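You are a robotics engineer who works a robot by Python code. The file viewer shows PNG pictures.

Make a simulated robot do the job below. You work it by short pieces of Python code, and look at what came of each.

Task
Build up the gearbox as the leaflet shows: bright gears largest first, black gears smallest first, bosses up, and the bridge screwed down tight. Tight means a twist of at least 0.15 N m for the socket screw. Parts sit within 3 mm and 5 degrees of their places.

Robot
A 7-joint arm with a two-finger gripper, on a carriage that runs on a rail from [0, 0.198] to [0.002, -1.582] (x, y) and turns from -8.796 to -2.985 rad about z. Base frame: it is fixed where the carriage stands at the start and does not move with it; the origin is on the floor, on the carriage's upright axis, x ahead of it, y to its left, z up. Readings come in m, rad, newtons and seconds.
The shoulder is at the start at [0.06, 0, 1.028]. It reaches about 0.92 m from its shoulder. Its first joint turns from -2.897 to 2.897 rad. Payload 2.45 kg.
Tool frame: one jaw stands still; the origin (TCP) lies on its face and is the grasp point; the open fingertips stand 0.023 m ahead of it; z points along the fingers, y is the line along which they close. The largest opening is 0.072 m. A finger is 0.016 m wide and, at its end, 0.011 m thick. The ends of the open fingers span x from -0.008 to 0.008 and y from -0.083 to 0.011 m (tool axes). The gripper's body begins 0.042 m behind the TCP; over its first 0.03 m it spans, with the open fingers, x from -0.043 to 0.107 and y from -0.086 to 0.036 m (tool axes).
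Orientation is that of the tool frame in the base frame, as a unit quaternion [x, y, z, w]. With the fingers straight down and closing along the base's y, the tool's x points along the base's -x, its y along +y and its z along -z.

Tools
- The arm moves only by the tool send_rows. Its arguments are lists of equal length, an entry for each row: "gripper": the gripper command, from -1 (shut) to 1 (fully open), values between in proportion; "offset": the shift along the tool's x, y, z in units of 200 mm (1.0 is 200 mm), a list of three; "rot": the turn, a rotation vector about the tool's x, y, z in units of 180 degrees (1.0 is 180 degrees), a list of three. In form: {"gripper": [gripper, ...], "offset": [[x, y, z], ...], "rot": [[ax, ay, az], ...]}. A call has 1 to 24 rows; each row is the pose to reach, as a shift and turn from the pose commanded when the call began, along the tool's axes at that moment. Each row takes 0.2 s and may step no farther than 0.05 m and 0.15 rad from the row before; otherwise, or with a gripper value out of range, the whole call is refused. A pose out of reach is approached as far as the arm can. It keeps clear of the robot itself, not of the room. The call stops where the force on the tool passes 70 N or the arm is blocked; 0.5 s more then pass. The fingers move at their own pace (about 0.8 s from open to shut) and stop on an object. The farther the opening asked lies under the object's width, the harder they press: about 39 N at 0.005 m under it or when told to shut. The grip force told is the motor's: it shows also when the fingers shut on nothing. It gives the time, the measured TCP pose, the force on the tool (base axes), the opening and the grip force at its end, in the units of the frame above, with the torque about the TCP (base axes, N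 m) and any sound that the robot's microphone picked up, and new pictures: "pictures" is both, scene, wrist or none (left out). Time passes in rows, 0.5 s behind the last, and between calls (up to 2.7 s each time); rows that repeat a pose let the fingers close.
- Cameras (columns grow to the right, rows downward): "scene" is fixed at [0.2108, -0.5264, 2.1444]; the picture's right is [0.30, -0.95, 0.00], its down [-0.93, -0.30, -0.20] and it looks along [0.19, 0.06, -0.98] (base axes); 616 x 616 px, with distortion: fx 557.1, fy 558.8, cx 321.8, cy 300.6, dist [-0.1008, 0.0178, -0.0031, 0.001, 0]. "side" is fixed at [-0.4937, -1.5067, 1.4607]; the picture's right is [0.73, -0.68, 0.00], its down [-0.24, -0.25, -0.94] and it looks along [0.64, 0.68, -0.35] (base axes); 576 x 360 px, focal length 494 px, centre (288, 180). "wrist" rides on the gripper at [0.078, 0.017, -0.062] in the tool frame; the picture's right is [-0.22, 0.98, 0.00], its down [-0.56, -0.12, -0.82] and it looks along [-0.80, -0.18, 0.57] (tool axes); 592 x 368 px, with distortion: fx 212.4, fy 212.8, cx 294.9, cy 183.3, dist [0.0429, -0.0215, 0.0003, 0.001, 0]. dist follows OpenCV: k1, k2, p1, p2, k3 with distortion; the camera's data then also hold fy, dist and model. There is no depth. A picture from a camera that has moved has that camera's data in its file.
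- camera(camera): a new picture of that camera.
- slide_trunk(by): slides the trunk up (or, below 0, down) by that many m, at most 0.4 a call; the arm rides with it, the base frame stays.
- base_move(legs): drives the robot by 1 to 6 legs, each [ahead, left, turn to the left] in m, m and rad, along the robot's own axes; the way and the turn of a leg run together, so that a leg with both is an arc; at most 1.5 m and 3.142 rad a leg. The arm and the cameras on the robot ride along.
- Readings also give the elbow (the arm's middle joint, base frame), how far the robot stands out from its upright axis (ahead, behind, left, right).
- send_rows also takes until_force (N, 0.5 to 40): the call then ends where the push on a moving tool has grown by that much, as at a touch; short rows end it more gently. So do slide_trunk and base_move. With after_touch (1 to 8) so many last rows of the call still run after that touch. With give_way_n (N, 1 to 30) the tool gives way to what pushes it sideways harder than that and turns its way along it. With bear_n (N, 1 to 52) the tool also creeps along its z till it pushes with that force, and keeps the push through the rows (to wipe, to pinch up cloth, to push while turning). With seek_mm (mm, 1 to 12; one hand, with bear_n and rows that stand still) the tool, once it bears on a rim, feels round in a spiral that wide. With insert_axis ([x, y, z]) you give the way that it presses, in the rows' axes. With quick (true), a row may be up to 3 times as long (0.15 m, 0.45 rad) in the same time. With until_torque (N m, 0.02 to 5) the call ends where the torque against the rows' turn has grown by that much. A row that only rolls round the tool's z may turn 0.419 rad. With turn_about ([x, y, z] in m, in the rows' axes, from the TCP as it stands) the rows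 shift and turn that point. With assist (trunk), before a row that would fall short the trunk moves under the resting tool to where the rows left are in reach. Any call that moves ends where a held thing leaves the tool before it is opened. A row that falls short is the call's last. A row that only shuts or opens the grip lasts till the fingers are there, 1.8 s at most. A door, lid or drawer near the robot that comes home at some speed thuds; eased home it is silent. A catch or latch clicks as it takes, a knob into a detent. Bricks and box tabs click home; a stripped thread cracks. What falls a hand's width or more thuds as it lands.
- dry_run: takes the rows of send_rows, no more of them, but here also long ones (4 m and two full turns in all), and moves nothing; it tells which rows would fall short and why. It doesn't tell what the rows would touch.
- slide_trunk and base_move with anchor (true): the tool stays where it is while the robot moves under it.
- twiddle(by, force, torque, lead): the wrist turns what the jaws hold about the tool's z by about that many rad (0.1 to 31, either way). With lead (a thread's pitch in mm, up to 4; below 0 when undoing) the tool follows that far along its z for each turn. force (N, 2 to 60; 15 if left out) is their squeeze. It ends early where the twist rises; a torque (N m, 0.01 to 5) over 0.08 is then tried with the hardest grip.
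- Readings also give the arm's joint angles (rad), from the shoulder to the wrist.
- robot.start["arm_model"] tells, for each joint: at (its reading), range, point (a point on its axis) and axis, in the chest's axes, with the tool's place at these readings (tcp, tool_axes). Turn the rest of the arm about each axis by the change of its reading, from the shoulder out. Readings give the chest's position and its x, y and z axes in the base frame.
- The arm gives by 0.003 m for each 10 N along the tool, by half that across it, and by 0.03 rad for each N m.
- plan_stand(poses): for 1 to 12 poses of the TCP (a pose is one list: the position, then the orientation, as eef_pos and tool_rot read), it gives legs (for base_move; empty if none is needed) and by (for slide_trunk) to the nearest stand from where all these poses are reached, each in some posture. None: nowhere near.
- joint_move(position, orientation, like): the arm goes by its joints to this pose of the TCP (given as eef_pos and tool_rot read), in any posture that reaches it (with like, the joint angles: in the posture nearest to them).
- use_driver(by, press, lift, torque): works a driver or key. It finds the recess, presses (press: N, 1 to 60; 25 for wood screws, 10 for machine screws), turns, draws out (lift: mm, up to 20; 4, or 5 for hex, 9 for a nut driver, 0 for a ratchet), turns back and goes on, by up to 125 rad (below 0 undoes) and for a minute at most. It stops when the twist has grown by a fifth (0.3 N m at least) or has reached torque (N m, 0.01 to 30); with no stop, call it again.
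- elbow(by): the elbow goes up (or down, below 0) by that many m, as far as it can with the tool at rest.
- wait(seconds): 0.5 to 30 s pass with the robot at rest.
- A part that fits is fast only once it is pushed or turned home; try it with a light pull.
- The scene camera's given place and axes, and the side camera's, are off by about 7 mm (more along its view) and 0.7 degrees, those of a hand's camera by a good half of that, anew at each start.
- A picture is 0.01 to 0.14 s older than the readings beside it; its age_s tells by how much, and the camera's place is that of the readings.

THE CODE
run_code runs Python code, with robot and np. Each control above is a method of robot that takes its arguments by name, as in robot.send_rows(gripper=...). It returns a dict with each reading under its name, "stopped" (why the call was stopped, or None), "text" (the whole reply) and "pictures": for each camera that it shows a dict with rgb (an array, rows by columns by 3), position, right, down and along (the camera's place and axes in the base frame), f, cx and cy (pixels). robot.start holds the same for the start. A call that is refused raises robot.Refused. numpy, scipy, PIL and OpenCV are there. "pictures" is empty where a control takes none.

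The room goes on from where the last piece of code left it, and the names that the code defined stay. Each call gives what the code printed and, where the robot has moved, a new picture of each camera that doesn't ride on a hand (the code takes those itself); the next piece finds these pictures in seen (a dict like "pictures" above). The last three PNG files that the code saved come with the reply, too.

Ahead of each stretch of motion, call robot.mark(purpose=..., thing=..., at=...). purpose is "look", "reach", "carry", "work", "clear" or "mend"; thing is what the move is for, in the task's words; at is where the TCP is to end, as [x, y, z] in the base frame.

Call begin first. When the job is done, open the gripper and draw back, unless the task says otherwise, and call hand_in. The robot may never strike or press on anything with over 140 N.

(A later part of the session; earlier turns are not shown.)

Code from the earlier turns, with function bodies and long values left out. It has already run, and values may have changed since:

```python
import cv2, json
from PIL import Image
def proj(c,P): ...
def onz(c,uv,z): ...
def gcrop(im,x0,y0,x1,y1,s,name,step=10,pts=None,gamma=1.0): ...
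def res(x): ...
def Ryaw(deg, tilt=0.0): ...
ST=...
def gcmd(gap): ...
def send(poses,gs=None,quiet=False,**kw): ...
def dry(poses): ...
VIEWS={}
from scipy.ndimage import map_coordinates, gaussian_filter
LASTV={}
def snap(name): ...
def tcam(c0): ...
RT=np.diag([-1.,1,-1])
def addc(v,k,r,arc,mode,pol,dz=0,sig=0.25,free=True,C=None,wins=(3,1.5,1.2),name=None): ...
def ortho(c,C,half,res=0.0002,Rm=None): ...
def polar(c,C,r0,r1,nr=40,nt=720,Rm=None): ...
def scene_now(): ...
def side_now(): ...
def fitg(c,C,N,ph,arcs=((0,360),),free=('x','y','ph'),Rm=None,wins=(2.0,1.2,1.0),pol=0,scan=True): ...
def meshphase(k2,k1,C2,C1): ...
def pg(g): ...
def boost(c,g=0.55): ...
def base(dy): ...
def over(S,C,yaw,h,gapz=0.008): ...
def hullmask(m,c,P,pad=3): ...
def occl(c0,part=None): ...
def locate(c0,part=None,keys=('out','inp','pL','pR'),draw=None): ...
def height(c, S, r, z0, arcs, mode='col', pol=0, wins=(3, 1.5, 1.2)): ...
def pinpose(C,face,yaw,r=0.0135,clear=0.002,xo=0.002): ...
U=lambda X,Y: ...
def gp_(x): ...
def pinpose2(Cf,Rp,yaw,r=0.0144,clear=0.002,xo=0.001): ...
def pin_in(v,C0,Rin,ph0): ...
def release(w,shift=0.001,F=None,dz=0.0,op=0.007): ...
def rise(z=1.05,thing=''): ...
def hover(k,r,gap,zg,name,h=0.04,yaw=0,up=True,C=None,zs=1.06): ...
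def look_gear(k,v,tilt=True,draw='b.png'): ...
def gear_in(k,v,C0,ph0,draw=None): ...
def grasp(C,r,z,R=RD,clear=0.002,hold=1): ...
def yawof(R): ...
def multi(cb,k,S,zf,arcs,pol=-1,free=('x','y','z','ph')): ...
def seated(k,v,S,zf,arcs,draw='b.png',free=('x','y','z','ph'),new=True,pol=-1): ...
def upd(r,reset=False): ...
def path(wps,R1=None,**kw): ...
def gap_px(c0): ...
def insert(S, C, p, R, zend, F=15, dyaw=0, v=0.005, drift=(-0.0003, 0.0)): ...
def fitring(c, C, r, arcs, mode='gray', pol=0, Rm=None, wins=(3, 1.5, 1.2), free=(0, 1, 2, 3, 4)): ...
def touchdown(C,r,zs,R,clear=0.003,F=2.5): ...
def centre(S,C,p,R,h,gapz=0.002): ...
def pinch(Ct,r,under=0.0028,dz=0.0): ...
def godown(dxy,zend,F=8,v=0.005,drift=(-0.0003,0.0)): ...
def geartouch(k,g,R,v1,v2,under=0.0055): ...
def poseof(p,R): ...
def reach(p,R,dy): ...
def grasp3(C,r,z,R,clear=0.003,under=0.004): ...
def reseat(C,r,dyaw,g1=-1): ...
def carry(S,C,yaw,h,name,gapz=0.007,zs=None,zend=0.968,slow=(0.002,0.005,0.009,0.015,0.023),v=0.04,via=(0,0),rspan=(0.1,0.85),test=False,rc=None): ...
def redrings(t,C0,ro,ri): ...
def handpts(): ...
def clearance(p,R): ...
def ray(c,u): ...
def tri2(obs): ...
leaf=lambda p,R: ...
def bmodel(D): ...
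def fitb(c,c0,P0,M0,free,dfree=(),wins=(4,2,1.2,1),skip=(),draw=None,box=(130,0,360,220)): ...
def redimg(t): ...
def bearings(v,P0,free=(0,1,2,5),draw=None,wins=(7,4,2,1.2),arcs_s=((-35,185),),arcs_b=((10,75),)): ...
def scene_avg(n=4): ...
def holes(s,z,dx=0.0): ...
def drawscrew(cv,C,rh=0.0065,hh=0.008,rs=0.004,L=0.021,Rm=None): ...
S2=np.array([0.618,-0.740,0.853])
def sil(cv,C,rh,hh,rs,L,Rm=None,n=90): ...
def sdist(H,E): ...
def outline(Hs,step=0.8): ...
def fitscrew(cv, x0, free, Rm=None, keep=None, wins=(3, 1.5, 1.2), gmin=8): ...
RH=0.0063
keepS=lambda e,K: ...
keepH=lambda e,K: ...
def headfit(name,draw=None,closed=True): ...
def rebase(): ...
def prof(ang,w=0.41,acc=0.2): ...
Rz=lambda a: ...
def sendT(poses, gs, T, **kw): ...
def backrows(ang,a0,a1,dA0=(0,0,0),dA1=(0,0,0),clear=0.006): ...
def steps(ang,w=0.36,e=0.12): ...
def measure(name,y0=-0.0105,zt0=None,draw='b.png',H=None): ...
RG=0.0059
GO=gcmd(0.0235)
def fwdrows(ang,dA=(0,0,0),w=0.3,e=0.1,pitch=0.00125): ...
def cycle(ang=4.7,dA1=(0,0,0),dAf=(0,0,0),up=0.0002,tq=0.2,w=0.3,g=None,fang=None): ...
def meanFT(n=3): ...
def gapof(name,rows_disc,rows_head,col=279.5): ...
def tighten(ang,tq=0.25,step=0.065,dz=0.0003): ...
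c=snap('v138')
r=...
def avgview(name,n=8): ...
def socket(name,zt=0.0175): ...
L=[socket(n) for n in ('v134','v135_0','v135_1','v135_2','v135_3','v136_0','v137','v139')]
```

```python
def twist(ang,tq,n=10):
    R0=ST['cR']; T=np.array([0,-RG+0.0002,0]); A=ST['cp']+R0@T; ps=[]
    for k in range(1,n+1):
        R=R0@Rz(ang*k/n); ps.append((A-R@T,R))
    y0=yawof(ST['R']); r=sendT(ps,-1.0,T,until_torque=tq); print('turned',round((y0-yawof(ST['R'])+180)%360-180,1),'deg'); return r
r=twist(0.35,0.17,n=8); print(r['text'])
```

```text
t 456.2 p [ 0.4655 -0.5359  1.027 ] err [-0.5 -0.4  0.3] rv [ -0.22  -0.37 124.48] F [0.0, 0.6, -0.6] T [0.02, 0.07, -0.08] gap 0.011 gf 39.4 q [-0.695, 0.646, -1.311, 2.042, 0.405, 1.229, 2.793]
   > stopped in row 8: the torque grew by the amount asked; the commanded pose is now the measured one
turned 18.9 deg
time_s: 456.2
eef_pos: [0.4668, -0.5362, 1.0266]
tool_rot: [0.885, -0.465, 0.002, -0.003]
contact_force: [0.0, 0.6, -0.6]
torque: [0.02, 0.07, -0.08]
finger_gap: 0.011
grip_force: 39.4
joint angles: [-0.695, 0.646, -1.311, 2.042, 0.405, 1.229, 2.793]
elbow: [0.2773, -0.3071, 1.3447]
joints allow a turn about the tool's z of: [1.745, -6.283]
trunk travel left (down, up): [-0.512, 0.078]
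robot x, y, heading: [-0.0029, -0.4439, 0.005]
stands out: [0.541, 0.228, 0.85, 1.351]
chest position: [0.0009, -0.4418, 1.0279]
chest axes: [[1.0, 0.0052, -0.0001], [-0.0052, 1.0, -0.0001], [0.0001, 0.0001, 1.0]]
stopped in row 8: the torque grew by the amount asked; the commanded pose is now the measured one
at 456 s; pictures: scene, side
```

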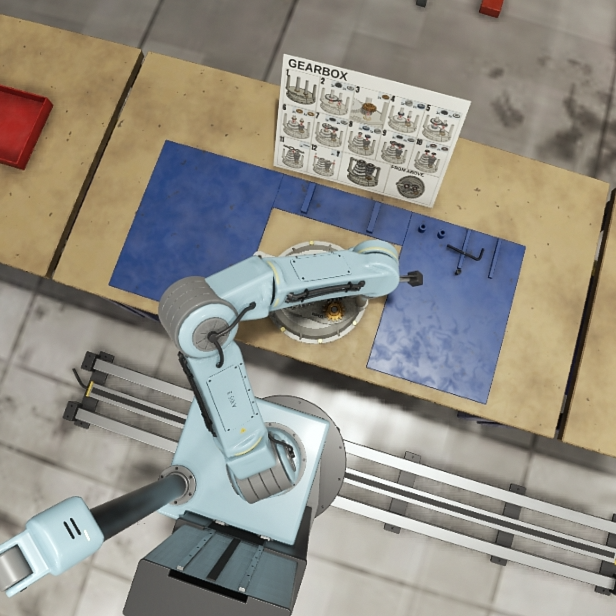

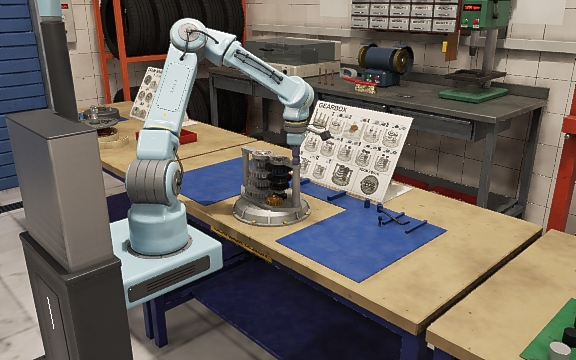

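```python
avgview('v140'); gcrop(VIEWS['v140']['rgb'],245,90,315,152,12,'a.png',gamma=0.45)
rebase()
ps,T=backrows(3.6,[0,-0.0056],[0,-RG+0.0002],dA0=(0,0,0.0008),dA1=(0.0005,0.0003,0),clear=0.0055)
r=sendT([(ST['cp'],ST['cR'])]+ps+[ps[-1]],[GO]*(len(ps)+1)+[-1],T,quick=True); assert not r['stopped']
avgview('v141'); gcrop(VIEWS['v141']['rgb'],245,90,315,152,12,'b.png',gamma=0.45); print(ST['R'][:,2])
F=np.array(r['contact_force']); assert np.linalg.norm(F)<8
r=twist(1.2,0.22,n=20); print(r['text'])
avgview('v142'); gcrop(VIEWS['v142']['rgb'],245,90,315,152,12,'c.png',gamma=0.45)
```

```text
t 459.7 p [ 0.4732 -0.5282  1.0283] err [-0.3 -0.7  0.4] rv [  0.2   -0.24 -29.11] F [-0.5, -0.1, -0.2] T [0.06, -0.03, 0.01] gap 0.0119 gf 38.5 q [-0.054, 0.318, -0.325, 2.021, -0.115, 0.958, -0.094]
[ 0.0049  0.0023 -1.    ]
t 466.7 p [ 0.4759 -0.5332  1.0283] err [-0.4  0.1  0.5] rv [  0.27  -0.14 -97.88] F [3.2, 0.8, 3.7] T [-0.07, 0.08, -0.02] gap 0.0119 gf 38.9 q [-0.26, 0.363, -0.602, 2.009, 0.012, 0.986, 0.956]
turned 68.8 deg
time_s: 466.7
eef_pos: [0.4768, -0.5327, 1.0278]
tool_rot: [0.755, 0.656, 0.003, 0.001]
contact_force: [3.2, 0.8, 3.7]
torque: [-0.07, 0.08, -0.02]
finger_gap: 0.0119
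grip_force: 38.9
joint angles: [-0.26, 0.363, -0.602, 2.009, 0.012, 0.986, 0.956]
elbow: [0.2335, -0.4134, 1.3958]
joints allow a turn about the tool's z of: [4.014, -4.887]
trunk travel left (down, up): [-0.512, 0.078]
robot x, y, heading: [-0.0029, -0.444, 0.005]
stands out: [0.538, 0.228, 0.85, 1.351]
chest position: [0.001, -0.4418, 1.0278]
chest axes: [[1.0, 0.0052, -0.0002], [-0.0052, 1.0, -0.0001], [0.0002, 0.0001, 1.0]]
at 467 s; pictures: scene, side, a.png, b.png, c.png
```

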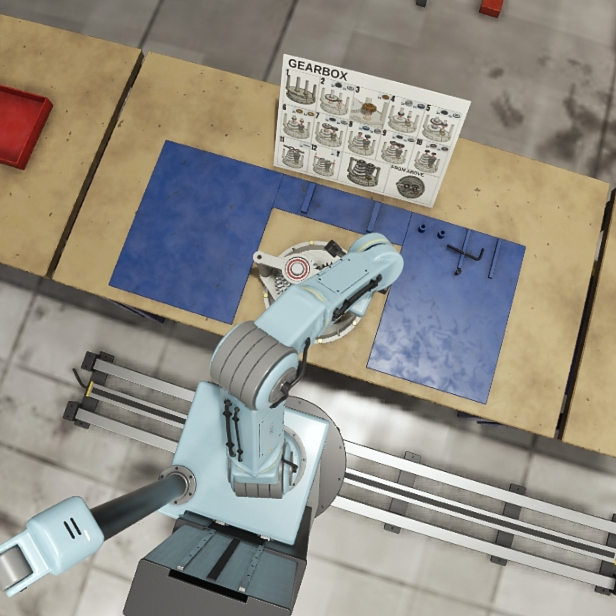

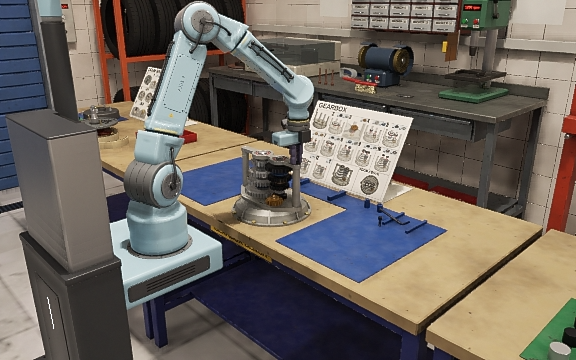

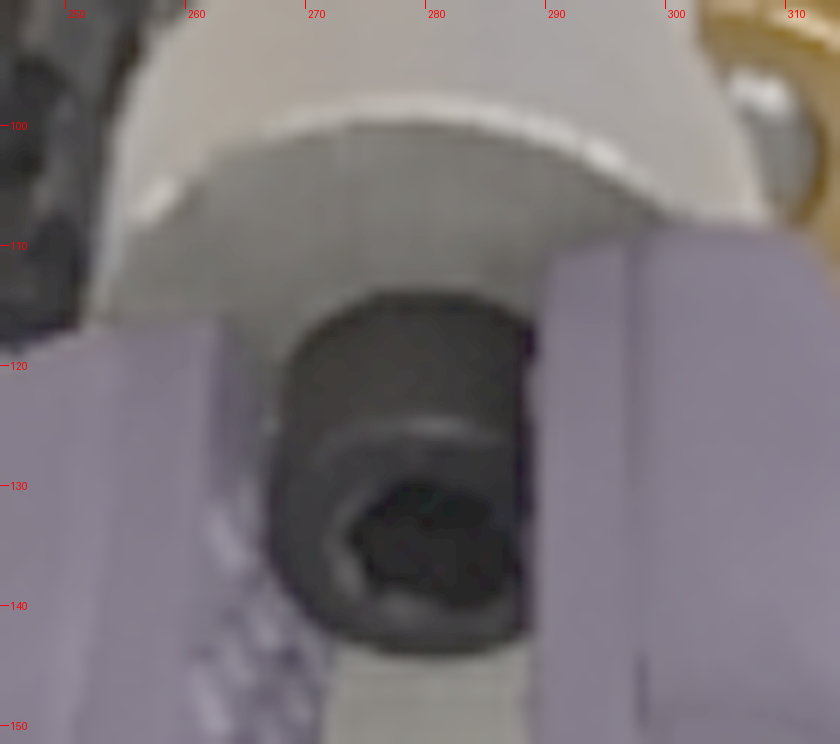

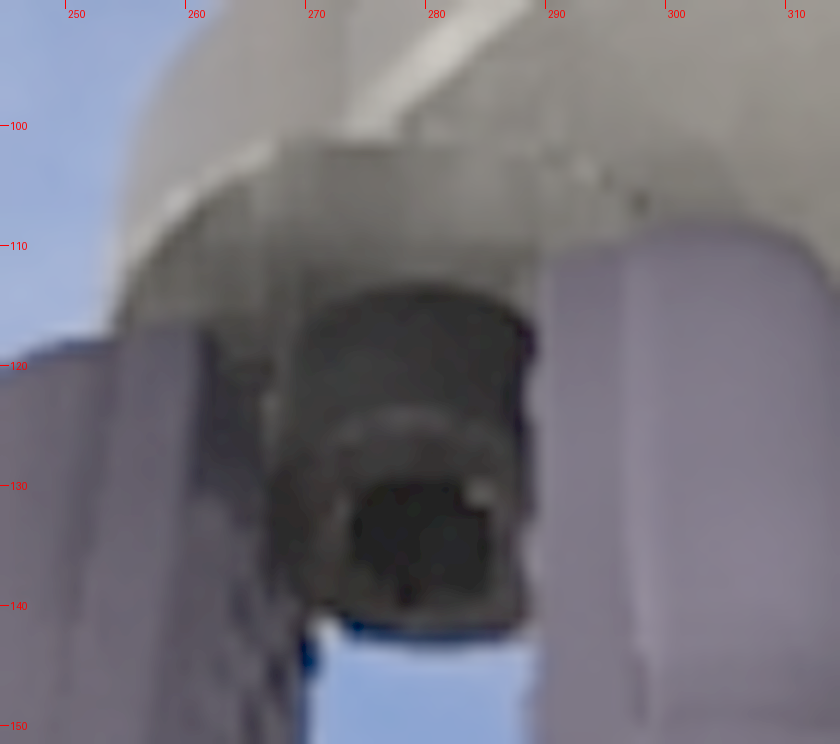

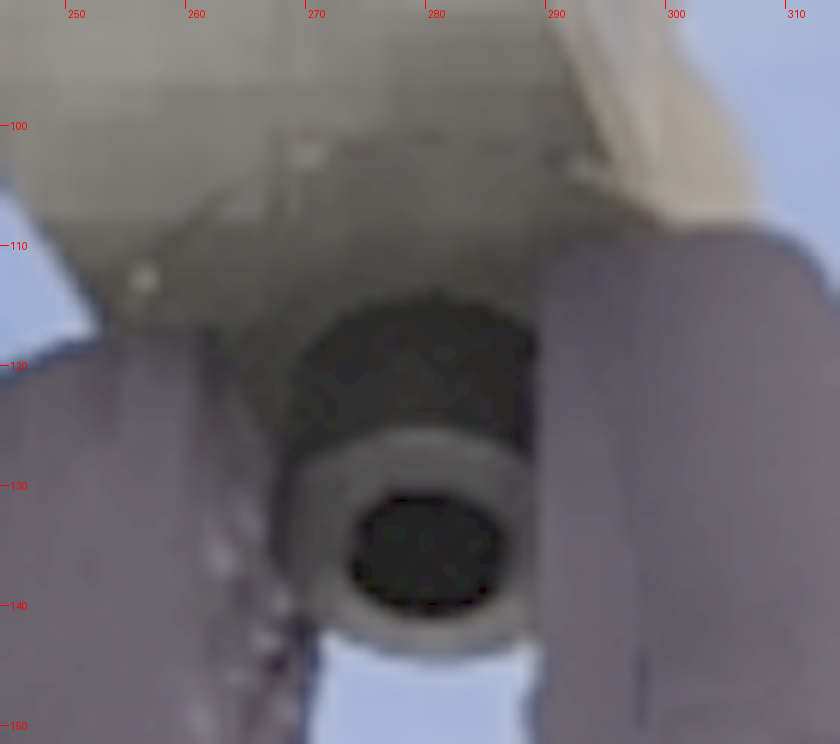

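```python
r=twist(0.4,0.10,n=10); print(r['text'])
avgview('v143'); gcrop(VIEWS['v143']['rgb'],245,90,315,152,12,'c.png',gamma=0.45)
```

```text
t 468.1 p [ 0.4755 -0.5339  1.0281] err [-0.2 -0.1  0.3] rv [   0.47   -0.35 -103.8 ] F [0.4, -0.2, 0.5] T [-0.06, -0.01, -0.05] gap 0.0115 gf 38.4 q [-0.279, 0.367, -0.628, 2.011, 0.028, 0.984, 1.044]
   > stopped in row 4: the torque grew by the amount asked; the commanded pose is now the measured one
turned 5.9 deg
time_s: 468.1
eef_pos: [0.4767, -0.5331, 1.0278]
tool_rot: [0.786, 0.618, 0.004, 0.004]
contact_force: [0.4, -0.2, 0.5]
torque: [-0.06, -0.01, -0.05]
finger_gap: 0.0115
grip_force: 38.4
joint angles: [-0.279, 0.367, -0.628, 2.011, 0.028, 0.984, 1.044]
elbow: [0.236, -0.4162, 1.396]
joints allow a turn about the tool's z of: [4.014, -5.061]
trunk travel left (down, up): [-0.511, 0.079]
robot x, y, heading: [-0.0029, -0.4439, 0.005]
stands out: [0.538, 0.228, 0.85, 1.351]
chest position: [0.0009, -0.4418, 1.0277]
chest axes: [[1.0, 0.0053, 0.0], [-0.0053, 1.0, 0.0], [0.0, 0.0, 1.0]]
stopped in row 4: the torque grew by the amount asked; the commanded pose is now the measured one
at 468 s; pictures: scene, side, c.png
```

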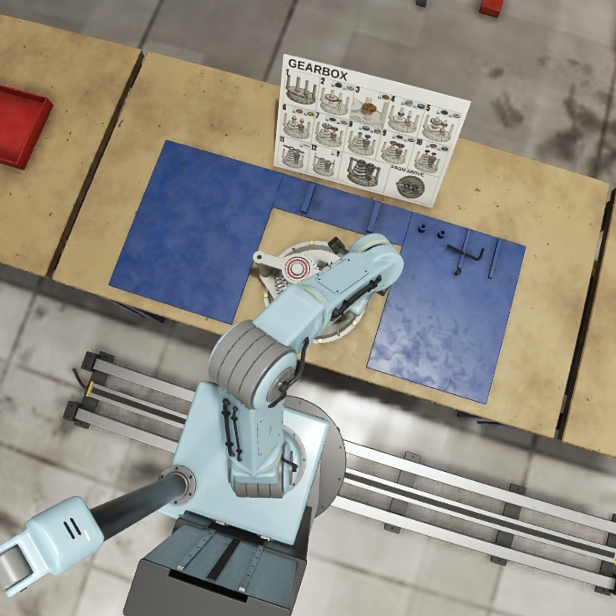

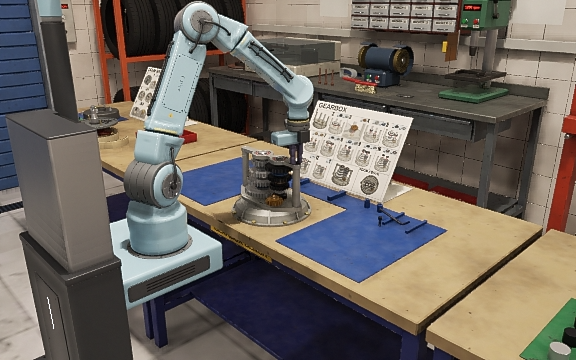

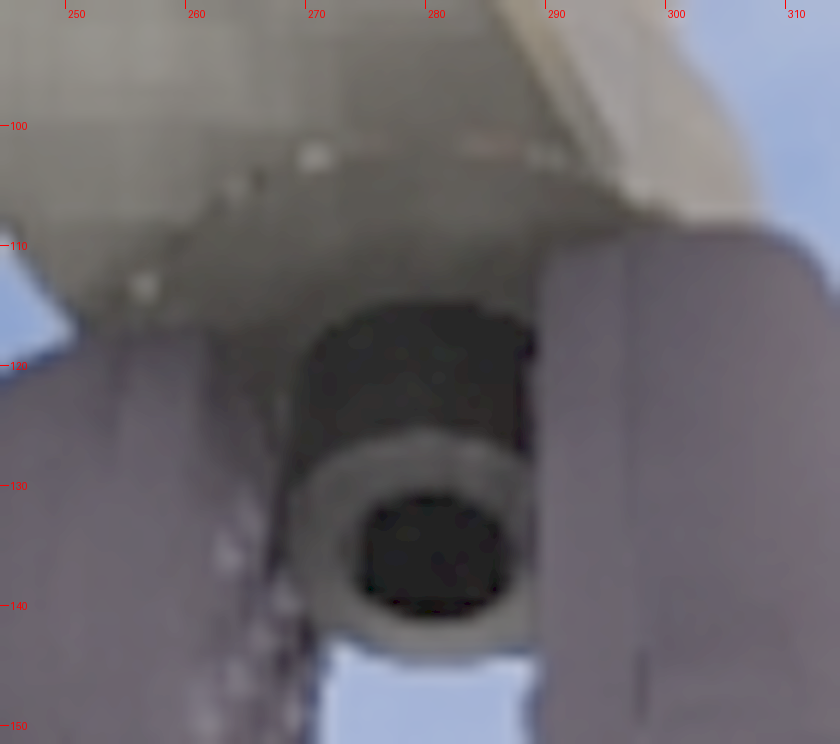

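```python
n=12
r=robot.send_rows(gripper=[-1]*n,offset=[[0,0,0]]*n,rot=[[0,0,0.0012*(k+1)/n/np.pi] for k in range(n)],until_torque=0.06)
print(r['text']); upd(r,'all' if r['stopped'] else False)
```

```text
time_s: 470.6
eef_pos: [0.4767, -0.5331, 1.0278]
tool_rot: [0.786, 0.618, 0.004, 0.004]
contact_force: [-3.1, -0.2, 0.5]
torque: [0.03, 0.0, 0.0]
finger_gap: 0.0115
grip_force: 39.2
joint angles: [-0.279, 0.368, -0.628, 2.009, 0.028, 0.984, 1.042]
elbow: [0.236, -0.4162, 1.396]
joints allow a turn about the tool's z of: [4.014, -5.061]
trunk travel left (down, up): [-0.511, 0.079]
robot x, y, heading: [-0.0029, -0.4439, 0.005]
stands out: [0.538, 0.228, 0.85, 1.351]
chest position: [0.0006, -0.4419, 1.0278]
chest axes: [[1.0, 0.0053, 0.0002], [-0.0053, 1.0, 0.0], [-0.0002, -0.0001, 1.0]]
at 471 s; pictures: scene, side
```

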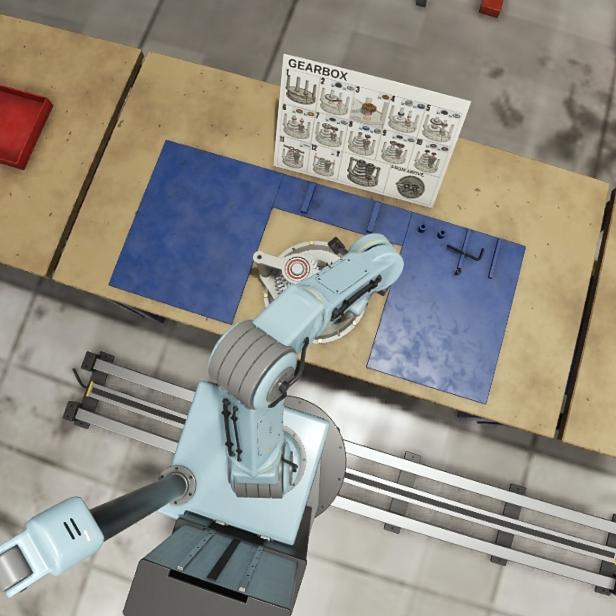

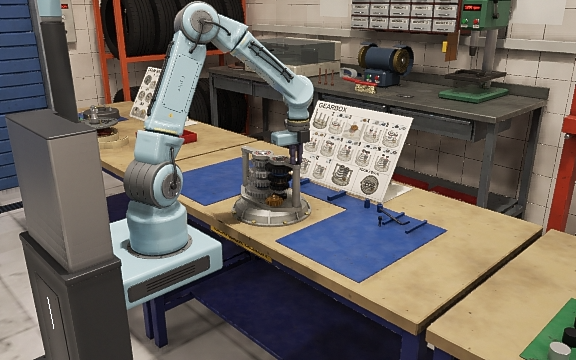

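```python
rebase()
def twistq(ang,tq,n=7):
    R0=ST['cR']; T=np.array([0,-RG+0.0002,0]); A=ST['cp']+R0@T; ps=[]
    for k in range(1,n+1):
        R=R0@Rz(ang*k/n); ps.append((A-R@T,R))
    y0=yawof(ST['R']); r=sendT(ps,-1.0,T,until_torque=tq,quick=True); print('turned',round((y0-yawof(ST['R'])+180)%360-180,1),'deg'); return r
r=twistq(1.05,0.21,n=6); print(r['text'])
avgview('v144'); gcrop(VIEWS['v144']['rgb'],245,90,315,152,12,'c.png',gamma=0.45)
```

```text
t 471.7 p [ 0.4756 -0.5356  1.0281] err [0. 0. 0.] rv [   0.42   -0.49 -122.4 ] F [0.5, 0.6, 0.3] T [0.03, -0.06, -0.05] gap 0.0112 gf 37.9 q [-0.34, 0.384, -0.714, 2.011, 0.066, 0.995, 1.321]
   > stopped in row 3: the torque grew by the amount asked; the commanded pose is now the measured one
turned 18.7 deg
time_s: 471.7
eef_pos: [0.4758, -0.5355, 1.0281]
tool_rot: [0.877, 0.481, 0.003, 0.003]
contact_force: [0.5, 0.6, 0.3]
torque: [0.03, -0.06, -0.05]
finger_gap: 0.0112
grip_force: 37.9
joint angles: [-0.34, 0.384, -0.714, 2.011, 0.066, 0.995, 1.321]
elbow: [0.2388, -0.4037, 1.3923]
joints allow a turn about the tool's z of: [3.665, -5.411]
trunk travel left (down, up): [-0.511, 0.079]
robot x, y, heading: [-0.0029, -0.4439, 0.005]
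stands out: [0.559, 0.228, 0.85, 1.351]
chest position: [0.0009, -0.4417, 1.0278]
chest axes: [[1.0, 0.0053, 0.0], [-0.0053, 1.0, -0.0001], [0.0, 0.0001, 1.0]]
stopped in row 3: the torque grew by the amount asked; the commanded pose is now the measured one
at 472 s; pictures: scene, side, c.png
```

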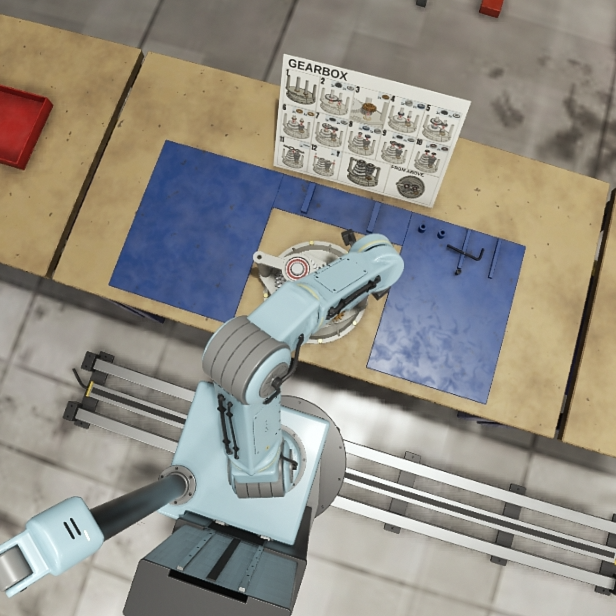

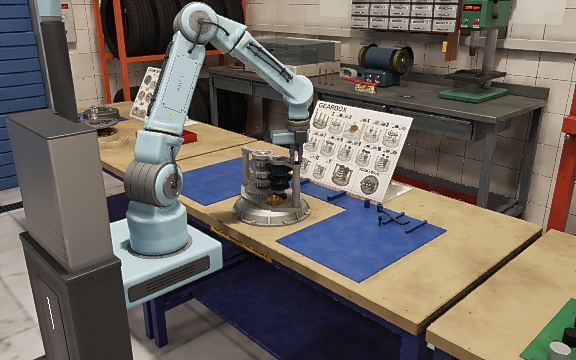

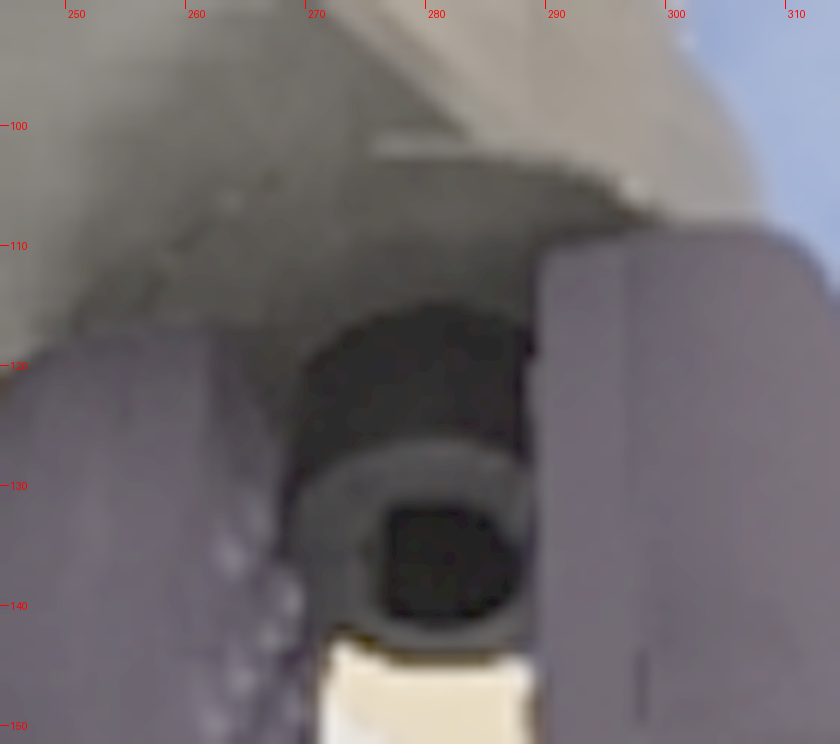

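```python
r=twistq(1.05,0.26,n=6); print(r['text'])
avgview('v145'); gcrop(VIEWS['v145']['rgb'],245,90,315,152,12,'c.png',gamma=0.45)
```

```text
t 472.8 p [ 0.4752 -0.537   1.0289] err [0. 0. 0.] rv [   0.28   -0.48 -137.74] F [0.8, 0.9, -0.4] T [-0.03, -0.03, -0.03] gap 0.0118 gf 39.1 q [-0.389, 0.405, -0.785, 2.009, 0.101, 1.012, 1.541]
   > stopped in row 3: the torque grew by the amount asked; the commanded pose is now the measured one
turned 15.3 deg
time_s: 472.8
eef_pos: [0.4757, -0.5375, 1.0293]
tool_rot: [0.933, 0.36, 0.002, 0.004]
contact_force: [0.8, 0.9, -0.4]
torque: [-0.03, -0.03, -0.03]
finger_gap: 0.0118
grip_force: 39.1
joint angles: [-0.389, 0.405, -0.785, 2.009, 0.101, 1.012, 1.541]
elbow: [0.242, -0.395, 1.3904]
joints allow a turn about the tool's z of: [3.316, -5.585]
trunk travel left (down, up): [-0.511, 0.079]
robot x, y, heading: [-0.0029, -0.4439, 0.005]
stands out: [0.572, 0.228, 0.85, 1.351]
chest position: [0.0009, -0.4418, 1.0278]
chest axes: [[1.0, 0.0053, 0.0], [-0.0053, 1.0, 0.0], [0.0, 0.0, 1.0]]
stopped in row 3: the torque grew by the amount asked; the commanded pose is now the measured one
at 473 s; pictures: scene, side, c.png
```

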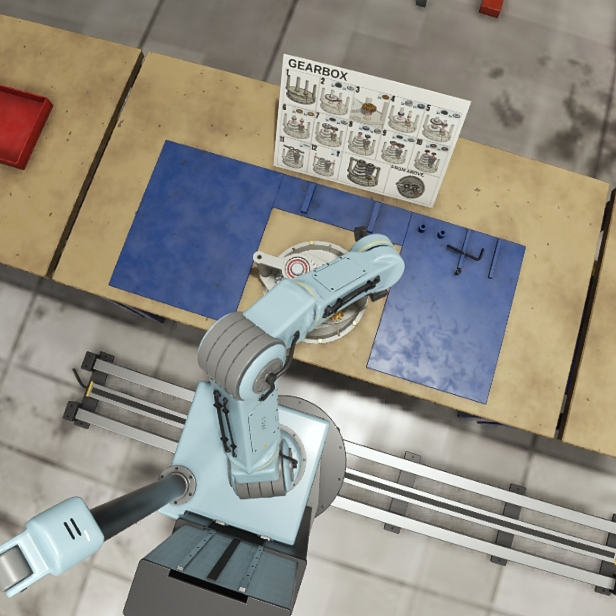

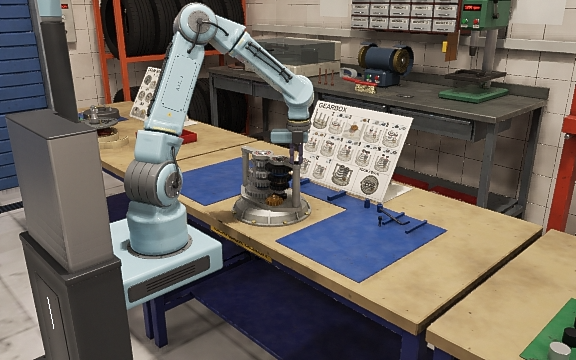

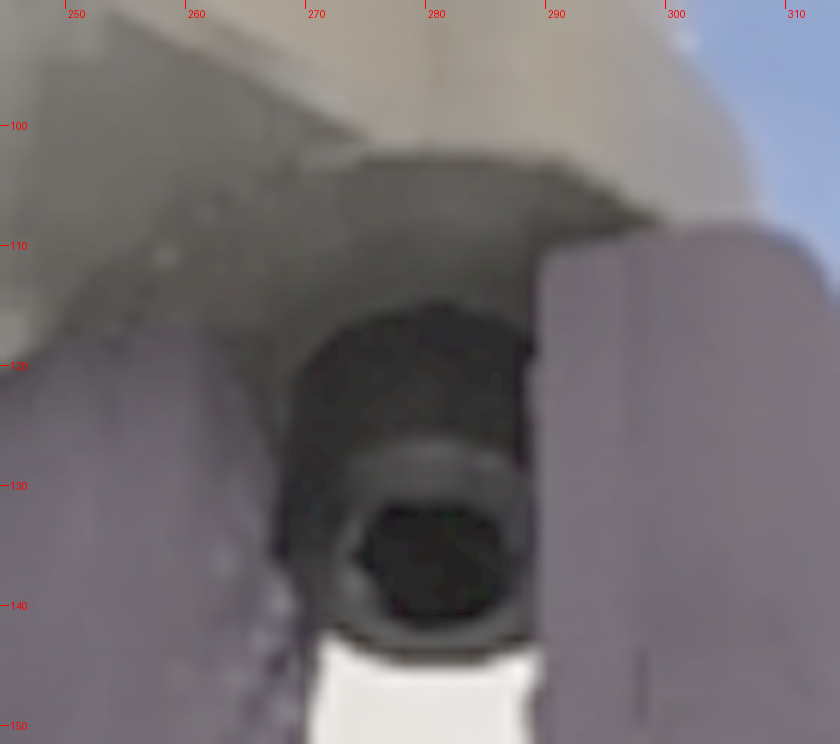

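```python
rebase(); p=ST['p']; yv=ST['R'][:,1]
R=Ryaw(0); hv=np.array([S2[0],S2[1],0.870+0.032])+R[:,1]*(0.0063+0.004)
robot.mark(purpose='clear',thing='socket screw',at=[float(p[0]),float(p[1]),1.04])
pre=[(ST['cp'],ST['cR']),(ST['cp']+yv*0.003+[0,0,0.002],ST['cR'])]
cp0=ST['cp'].copy(); ST['cp']=pre[-1][0]
ps=path([[*(p+yv*0.004)[:2],1.075],[hv[0],hv[1],1.04],hv],R,rc=[0.03,0.12],rspan=(0.045,0.95),vend=0.012,w=0.145,acc=0.012)
ST['cp']=cp0
d=dry(pre+ps); assert 'every row' in d['text']
for q,Rq in ps[:6]: print(q.round(4),round(yawof(Rq),1))
print(len(pre+ps))
```

```text
24 rows; every row is in reach
[ 0.4773 -0.5393  1.0346] -137.7
[ 0.4774 -0.5394  1.0435] -137.7
[ 0.4786 -0.5411  1.0574] -133.6
[ 0.4867 -0.5519  1.0702] -125.6
[ 0.4985 -0.568   1.0698] -117.3
[ 0.5104 -0.584   1.0669] -109.0
24
at 473 s; pictures: scene, side
```

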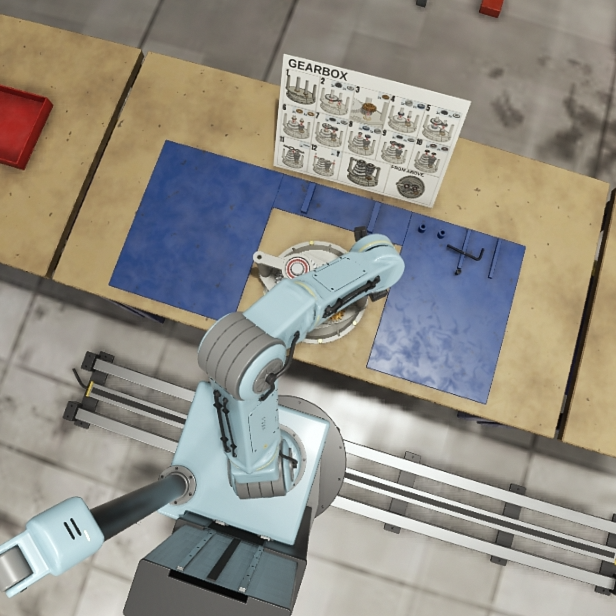

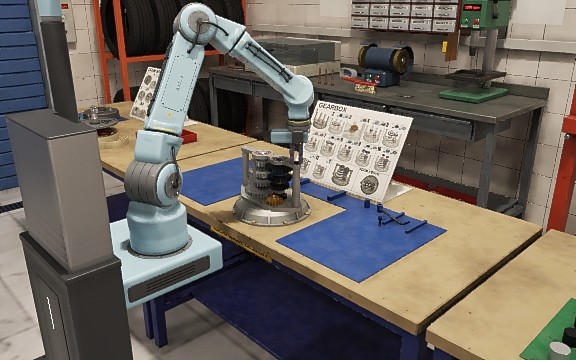

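```python
print([min(clearance(q,Rq).values()) for q,Rq in ps])
r=send(pre+ps[:2],gcmd(0.026),quiet=True) if False else None
robot.mark(purpose='reach',thing='socket screw',at=[float(hv[0]),float(hv[1]),0.870])
r=send(pre+ps,gcmd(0.026)); assert not r['stopped']
c=snap('v146'); u=proj(c,S2)[0]; print(u)
Image.fromarray(c['rgb']).resize((1184,736),Image.BICUBIC).save('a.png')
gcrop(c['rgb'],u[0]-50,u[1]-45,u[0]+50,u[1]+55,9,'b.png',pts=drawscrew(c,S2,0.0063,0.008,0.004,0.0196),gamma=0.6)
```

```text
[0.017, 0.021, 0.035, 0.052, 0.059, 0.056, 0.062, 0.076, 0.096, 0.118, 0.115, 0.114, 0.116, 0.115, 0.115, 0.118, 0.125, 0.137, 0.149, 0.153, 0.153, 0.153]
t 478.3 p [ 0.619  -0.7303  0.9022] err [ 1.  -0.6  0.2] rv [ 0.02  0.05 -0.05] F [0.2, -0.7, 0.2] T [0.01, 0.03, 0.02] gap 0.0258 gf 0.0 q [0.445, 0.916, -0.07, 1.29, -0.23, 1.1, -0.817]
[275.6258  94.2724]
at 478 s; pictures: scene, side, a.png, b.png
```

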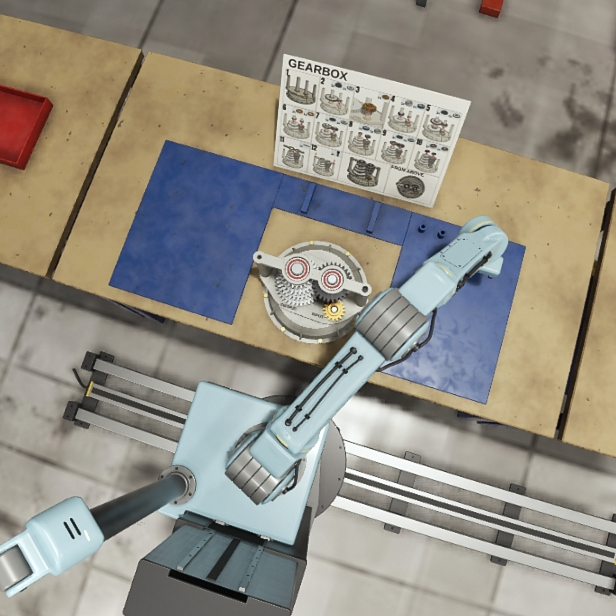

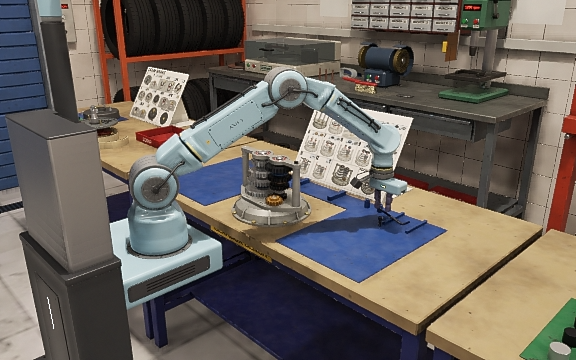

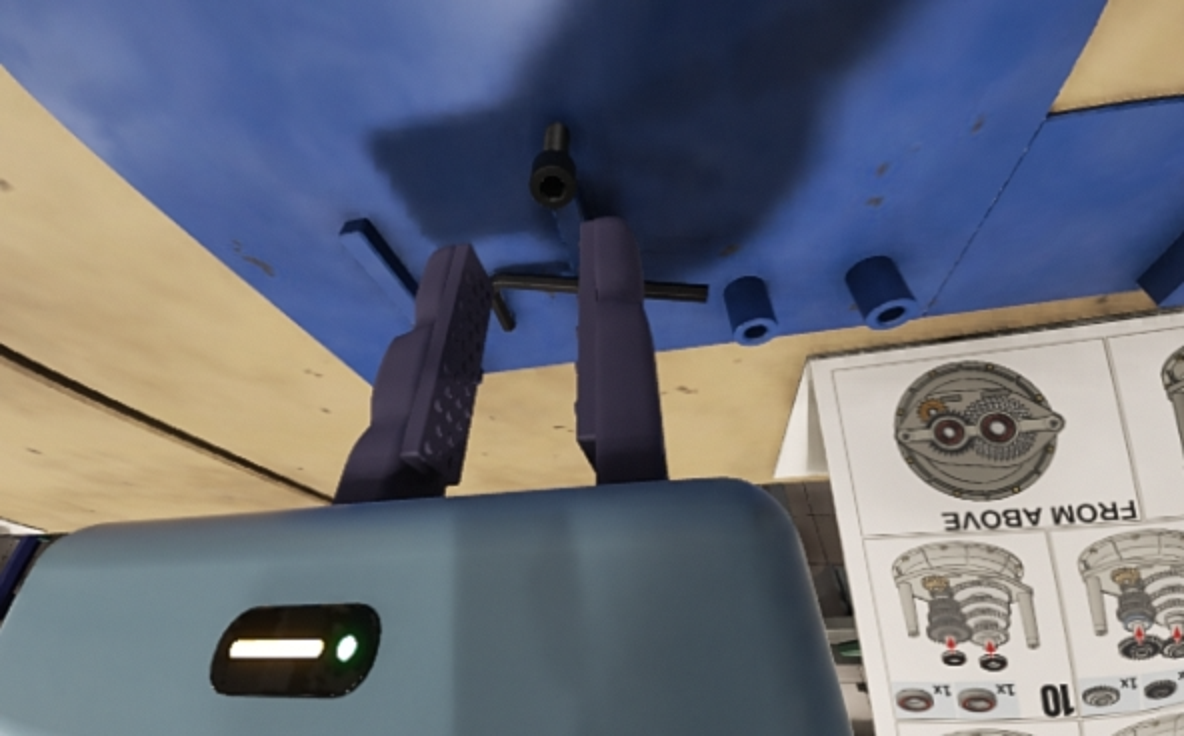

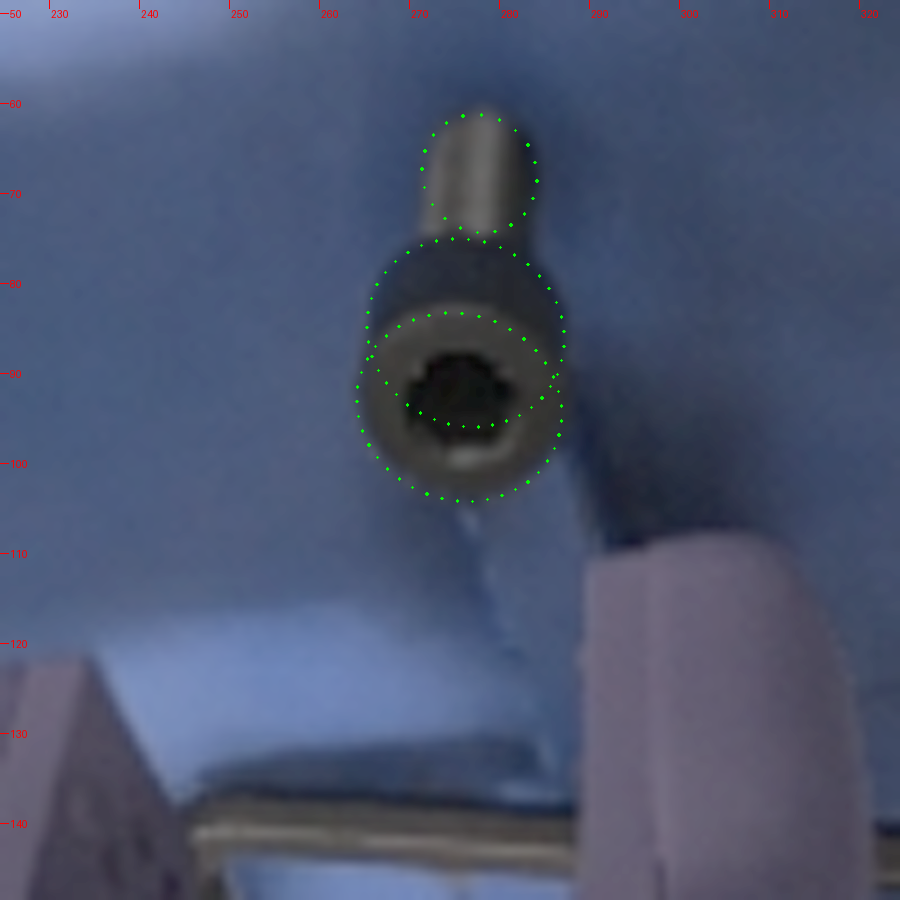

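```python
def blue(cv):
    d=dict(cv); im=cv['rgb'].astype(float); b=np.clip(im[...,2]-0.5*im[...,0]+40,0,255); d['rgb']=np.repeat(b[...,None],3,-1); return d
for zt in (0.851,0.853,0.855):
    x,rms,e,o=fitscrew(blue(c),[0.6175-(zt-0.853)*0.63,-0.740,zt,0.0063,0.008,0.004,0.0196,0,0],[0,1,3,4,5,6],gmin=4)
    print((x*1000).round(2),rms,len(e),'tip z',x[2]-x[4]-x[6])
X2,rms,e,o=fitscrew(blue(c),[0.6175,-0.740,0.853,0.0063,0.008,0.004,0.0196,0,0],[0,1],gmin=4); print(X2[:3])
ST['ep']=ST['p']-ST['cp']; R=Ryaw(0)
p=np.array([X2[0],X2[1],0.8705])+R[:,1]*(RH+0.0035)
robot.mark(purpose='reach',thing='socket screw',at=[float(v) for v in p])
r=send(path([p+[0,0,0.02],p],R,rc=0.008,acc=0.006,vend=0.004,v=0.015,rspan=(0,0.6))); assert not r['stopped']
c=snap('v147')
for zt in (0.851,0.853,0.855):
    x,rms,e,o=fitscrew(blue(c),[X2[0]-(zt-0.853)*0.9,X2[1],zt,*X2[3:]],[0,1,3,4,5,6],gmin=4)
    print((x*1000).round(2),rms,len(e),'tip z',x[2]-x[4]-x[6], 'tool',(ST['R'].T@(x[:3]-ST['p'])*1000).round(2))
x,rms,e,o=fitscrew(blue(c),X2,[0,1,3,4,5,6],gmin=4)
gcrop(c['rgb'],225,75,325,175,9,'b.png',pts=o,gamma=0.6)
```

```text
[ 618.84 -740.24  851.      6.47    8.27    4.16   19.88    0.      0.  ] 0.08102013721508812 131 tip z 0.822847498651354
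[ 617.63 -739.78  853.      6.35    8.12    4.09   19.52    0.      0.  ] 0.0864877313492301 131 tip z 0.8253604069554201
[ 616.42 -739.31  855.      6.23    8.      4.01   19.14    0.      0.  ] 0.08302767382174908 131 tip z 0.8278603127404356
[ 0.6176 -0.7398  0.853 ]
t 479.6 p [ 0.6167 -0.7301  0.8704] err [ 0.1 -0.7  0.2] rv [ 0.02  0.07 -0.07] F [-1.0, -0.2, 0.7] T [0.03, -0.01, 0.0] gap 0.0258 gf 0.1 q [0.449, 0.958, -0.065, 1.312, -0.206, 1.025, -0.796]
[ 618.52 -740.25  851.      6.35    8.49    4.14   20.41    0.      0.  ] 0.09497495773311623 150 tip z 0.8221004760145003 tool [ -1.9  -10.14  19.41]
[ 616.75 -739.59  853.      6.19    8.26    4.03   19.9     0.      0.  ] 0.08300118974744583 150 tip z 0.8248430314944504 tool [-0.13 -9.49 17.41]
[ 614.99 -738.93  855.      6.02    8.04    3.92   19.38    0.      0.  ] 0.08183309261806782 150 tip z 0.827580980195394 tool [ 1.63 -8.83 15.41]
at 480 s; pictures: scene, side, b.png
```

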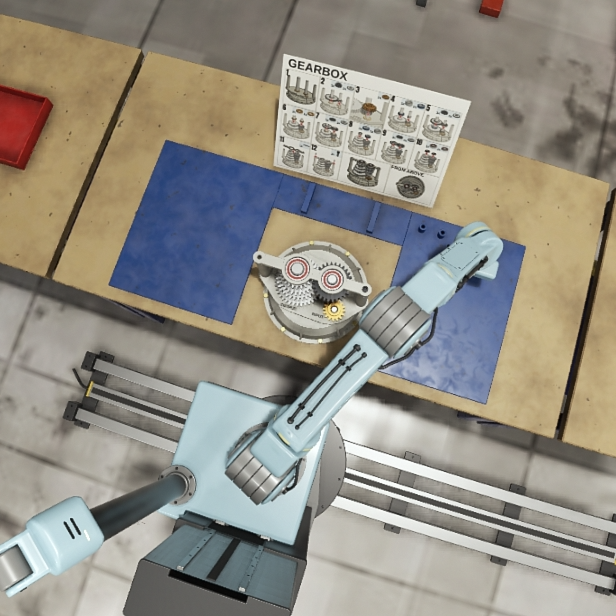

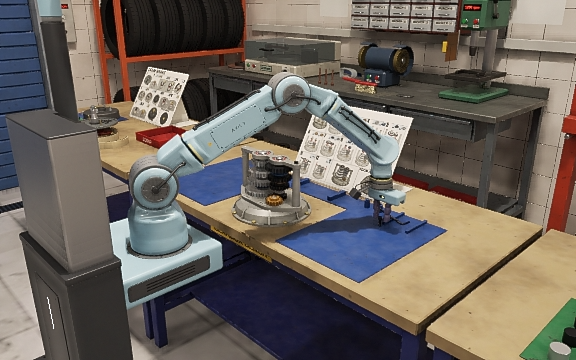

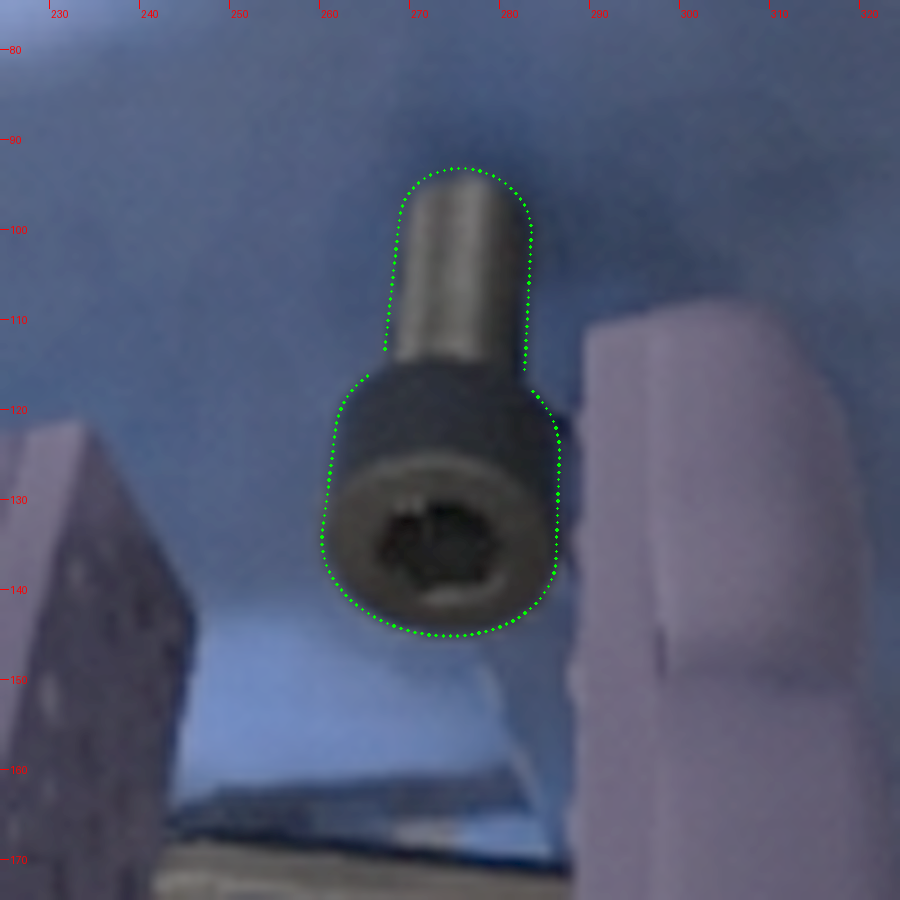

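```python
r=pinch([-0.0003,-0.0096],0.0067,under=0.0039,dz=0.0003); assert not r['stopped']
c=snap('v148'); ct=tcam(VIEWS['v148'])
for zt in (0.016,0.017,0.018):
    x,rms,e,o=fitscrew(blue(ct),[-0.0002-(zt-0.017)*0.9,-0.007,zt,0.0063,0.008,0.004,0.0196,0,0],[0,1,5,6,7],Rm=RT,keep=lambda e,K:(K==1)|((e[:,1]>141)&(e[:,0]>272)&(e[:,0]<287)),gmin=4)
    print((x*1000).round(2),rms,len(e))
gcrop(c['rgb'],230,75,330,175,9,'b.png',pts=o,gamma=0.6)
HL2=holes(scene_avg(3),1.002)
```

```text
t 481.2 p [ 0.6164 -0.7321  0.8709] err [-0.4 -0.1  0.9] rv [ 0.03  0.11 -0.1 ] F [0.2, -0.14, -0.03] T [0.04, 0.02, 0.03] gap 0.0125 gf 22.2 q [0.452, 0.958, -0.063, 1.309, -0.208, 1.028, -0.799]
[-0.21 -6.37 16.    6.3   8.    3.9  19.88 -0.39  0.  ] 0.1079291057867221 73
[-1.18 -6.73 17.    6.3   8.    3.96 20.42 -0.36  0.  ] 0.09059051837155703 74
[-2.17 -7.02 18.    6.3   8.    4.02 20.77 -0.39  0.  ] 0.141825767809389 73
pL hole [ 0.4717 -0.2978  1.002 ] 0.0045 end [ 0.4718 -0.2972  1.002 ] 0.0134
pR hole [ 0.4724 -0.5348  1.002 ] 0.0068 end [ 0.4718 -0.535   1.002 ] 0.0139
heading 0.17 mid [ 0.472  -0.4163  1.002 ]
at 481 s; pictures: scene, side, b.png
```

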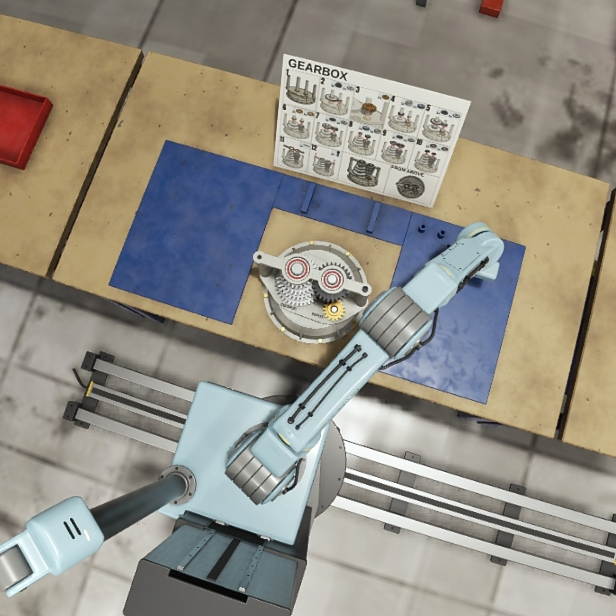

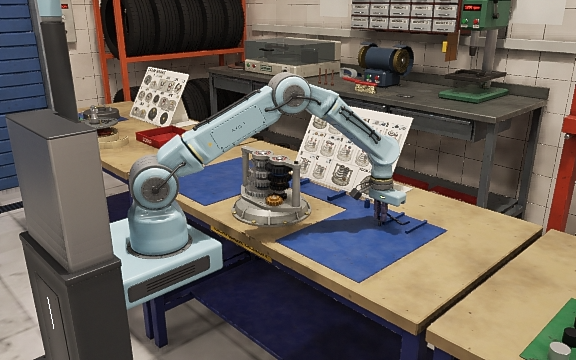

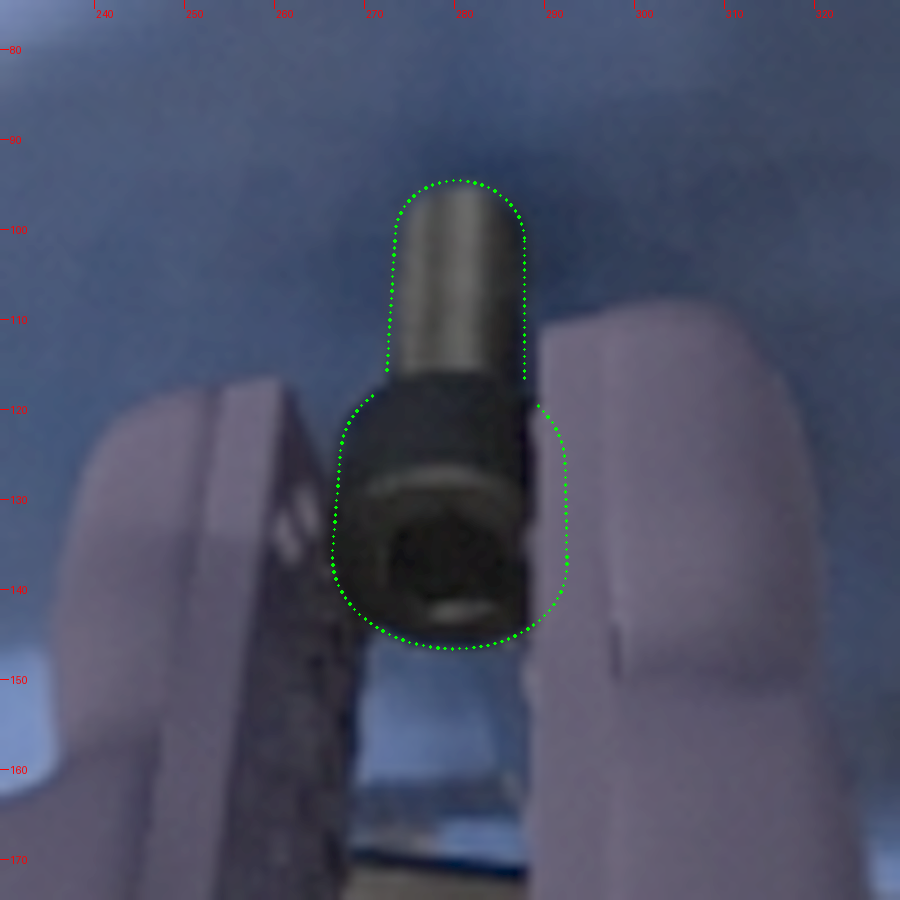

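```python
CS=np.array([-0.0006,-0.0066,0.0165]); HL=np.array([0.4715,-0.2977,1.002])
tp=carry(HL,CS,118,0.028,'socket screw',gapz=0.006,zend=1.033,slow=(0.003,0.009,0.02),rc=0.14,zs=1.068,v=0.046,rspan=(0.03,0.97),test=True)
print(len(tp),[min(clearance(q,Rq).values()) for q,Rq in tp]); print([q.round(3).tolist() for q,Rq in tp[7:]])
```

```text
25 rows; every row is in reach
25 [0.155, 0.155, 0.155, 0.155, 0.156, 0.164, 0.175, 0.183, 0.182, 0.171, 0.147, 0.123, 0.099, 0.081, 0.065, 0.048, 0.04, 0.041, 0.038, 0.038, 0.039, 0.047, 0.05, 0.043, 0.04]
[[0.612, -0.719, 1.0], [0.606, -0.702, 1.028], [0.597, -0.677, 1.049], [0.587, -0.648, 1.062], [0.576, -0.616, 1.067], [0.565, -0.584, 1.068], [0.553, -0.552, 1.068], [0.542, -0.52, 1.068], [0.531, -0.488, 1.068], [0.52, -0.456, 1.068], [0.509, -0.424, 1.068], [0.498, -0.392, 1.068], [0.487, -0.362, 1.068], [0.478, -0.337, 1.068], [0.471, -0.317, 1.067], [0.467, -0.304, 1.063], [0.466, -0.301, 1.055], [0.466, -0.301, 1.052]]
at 481 s; pictures: scene, side
```

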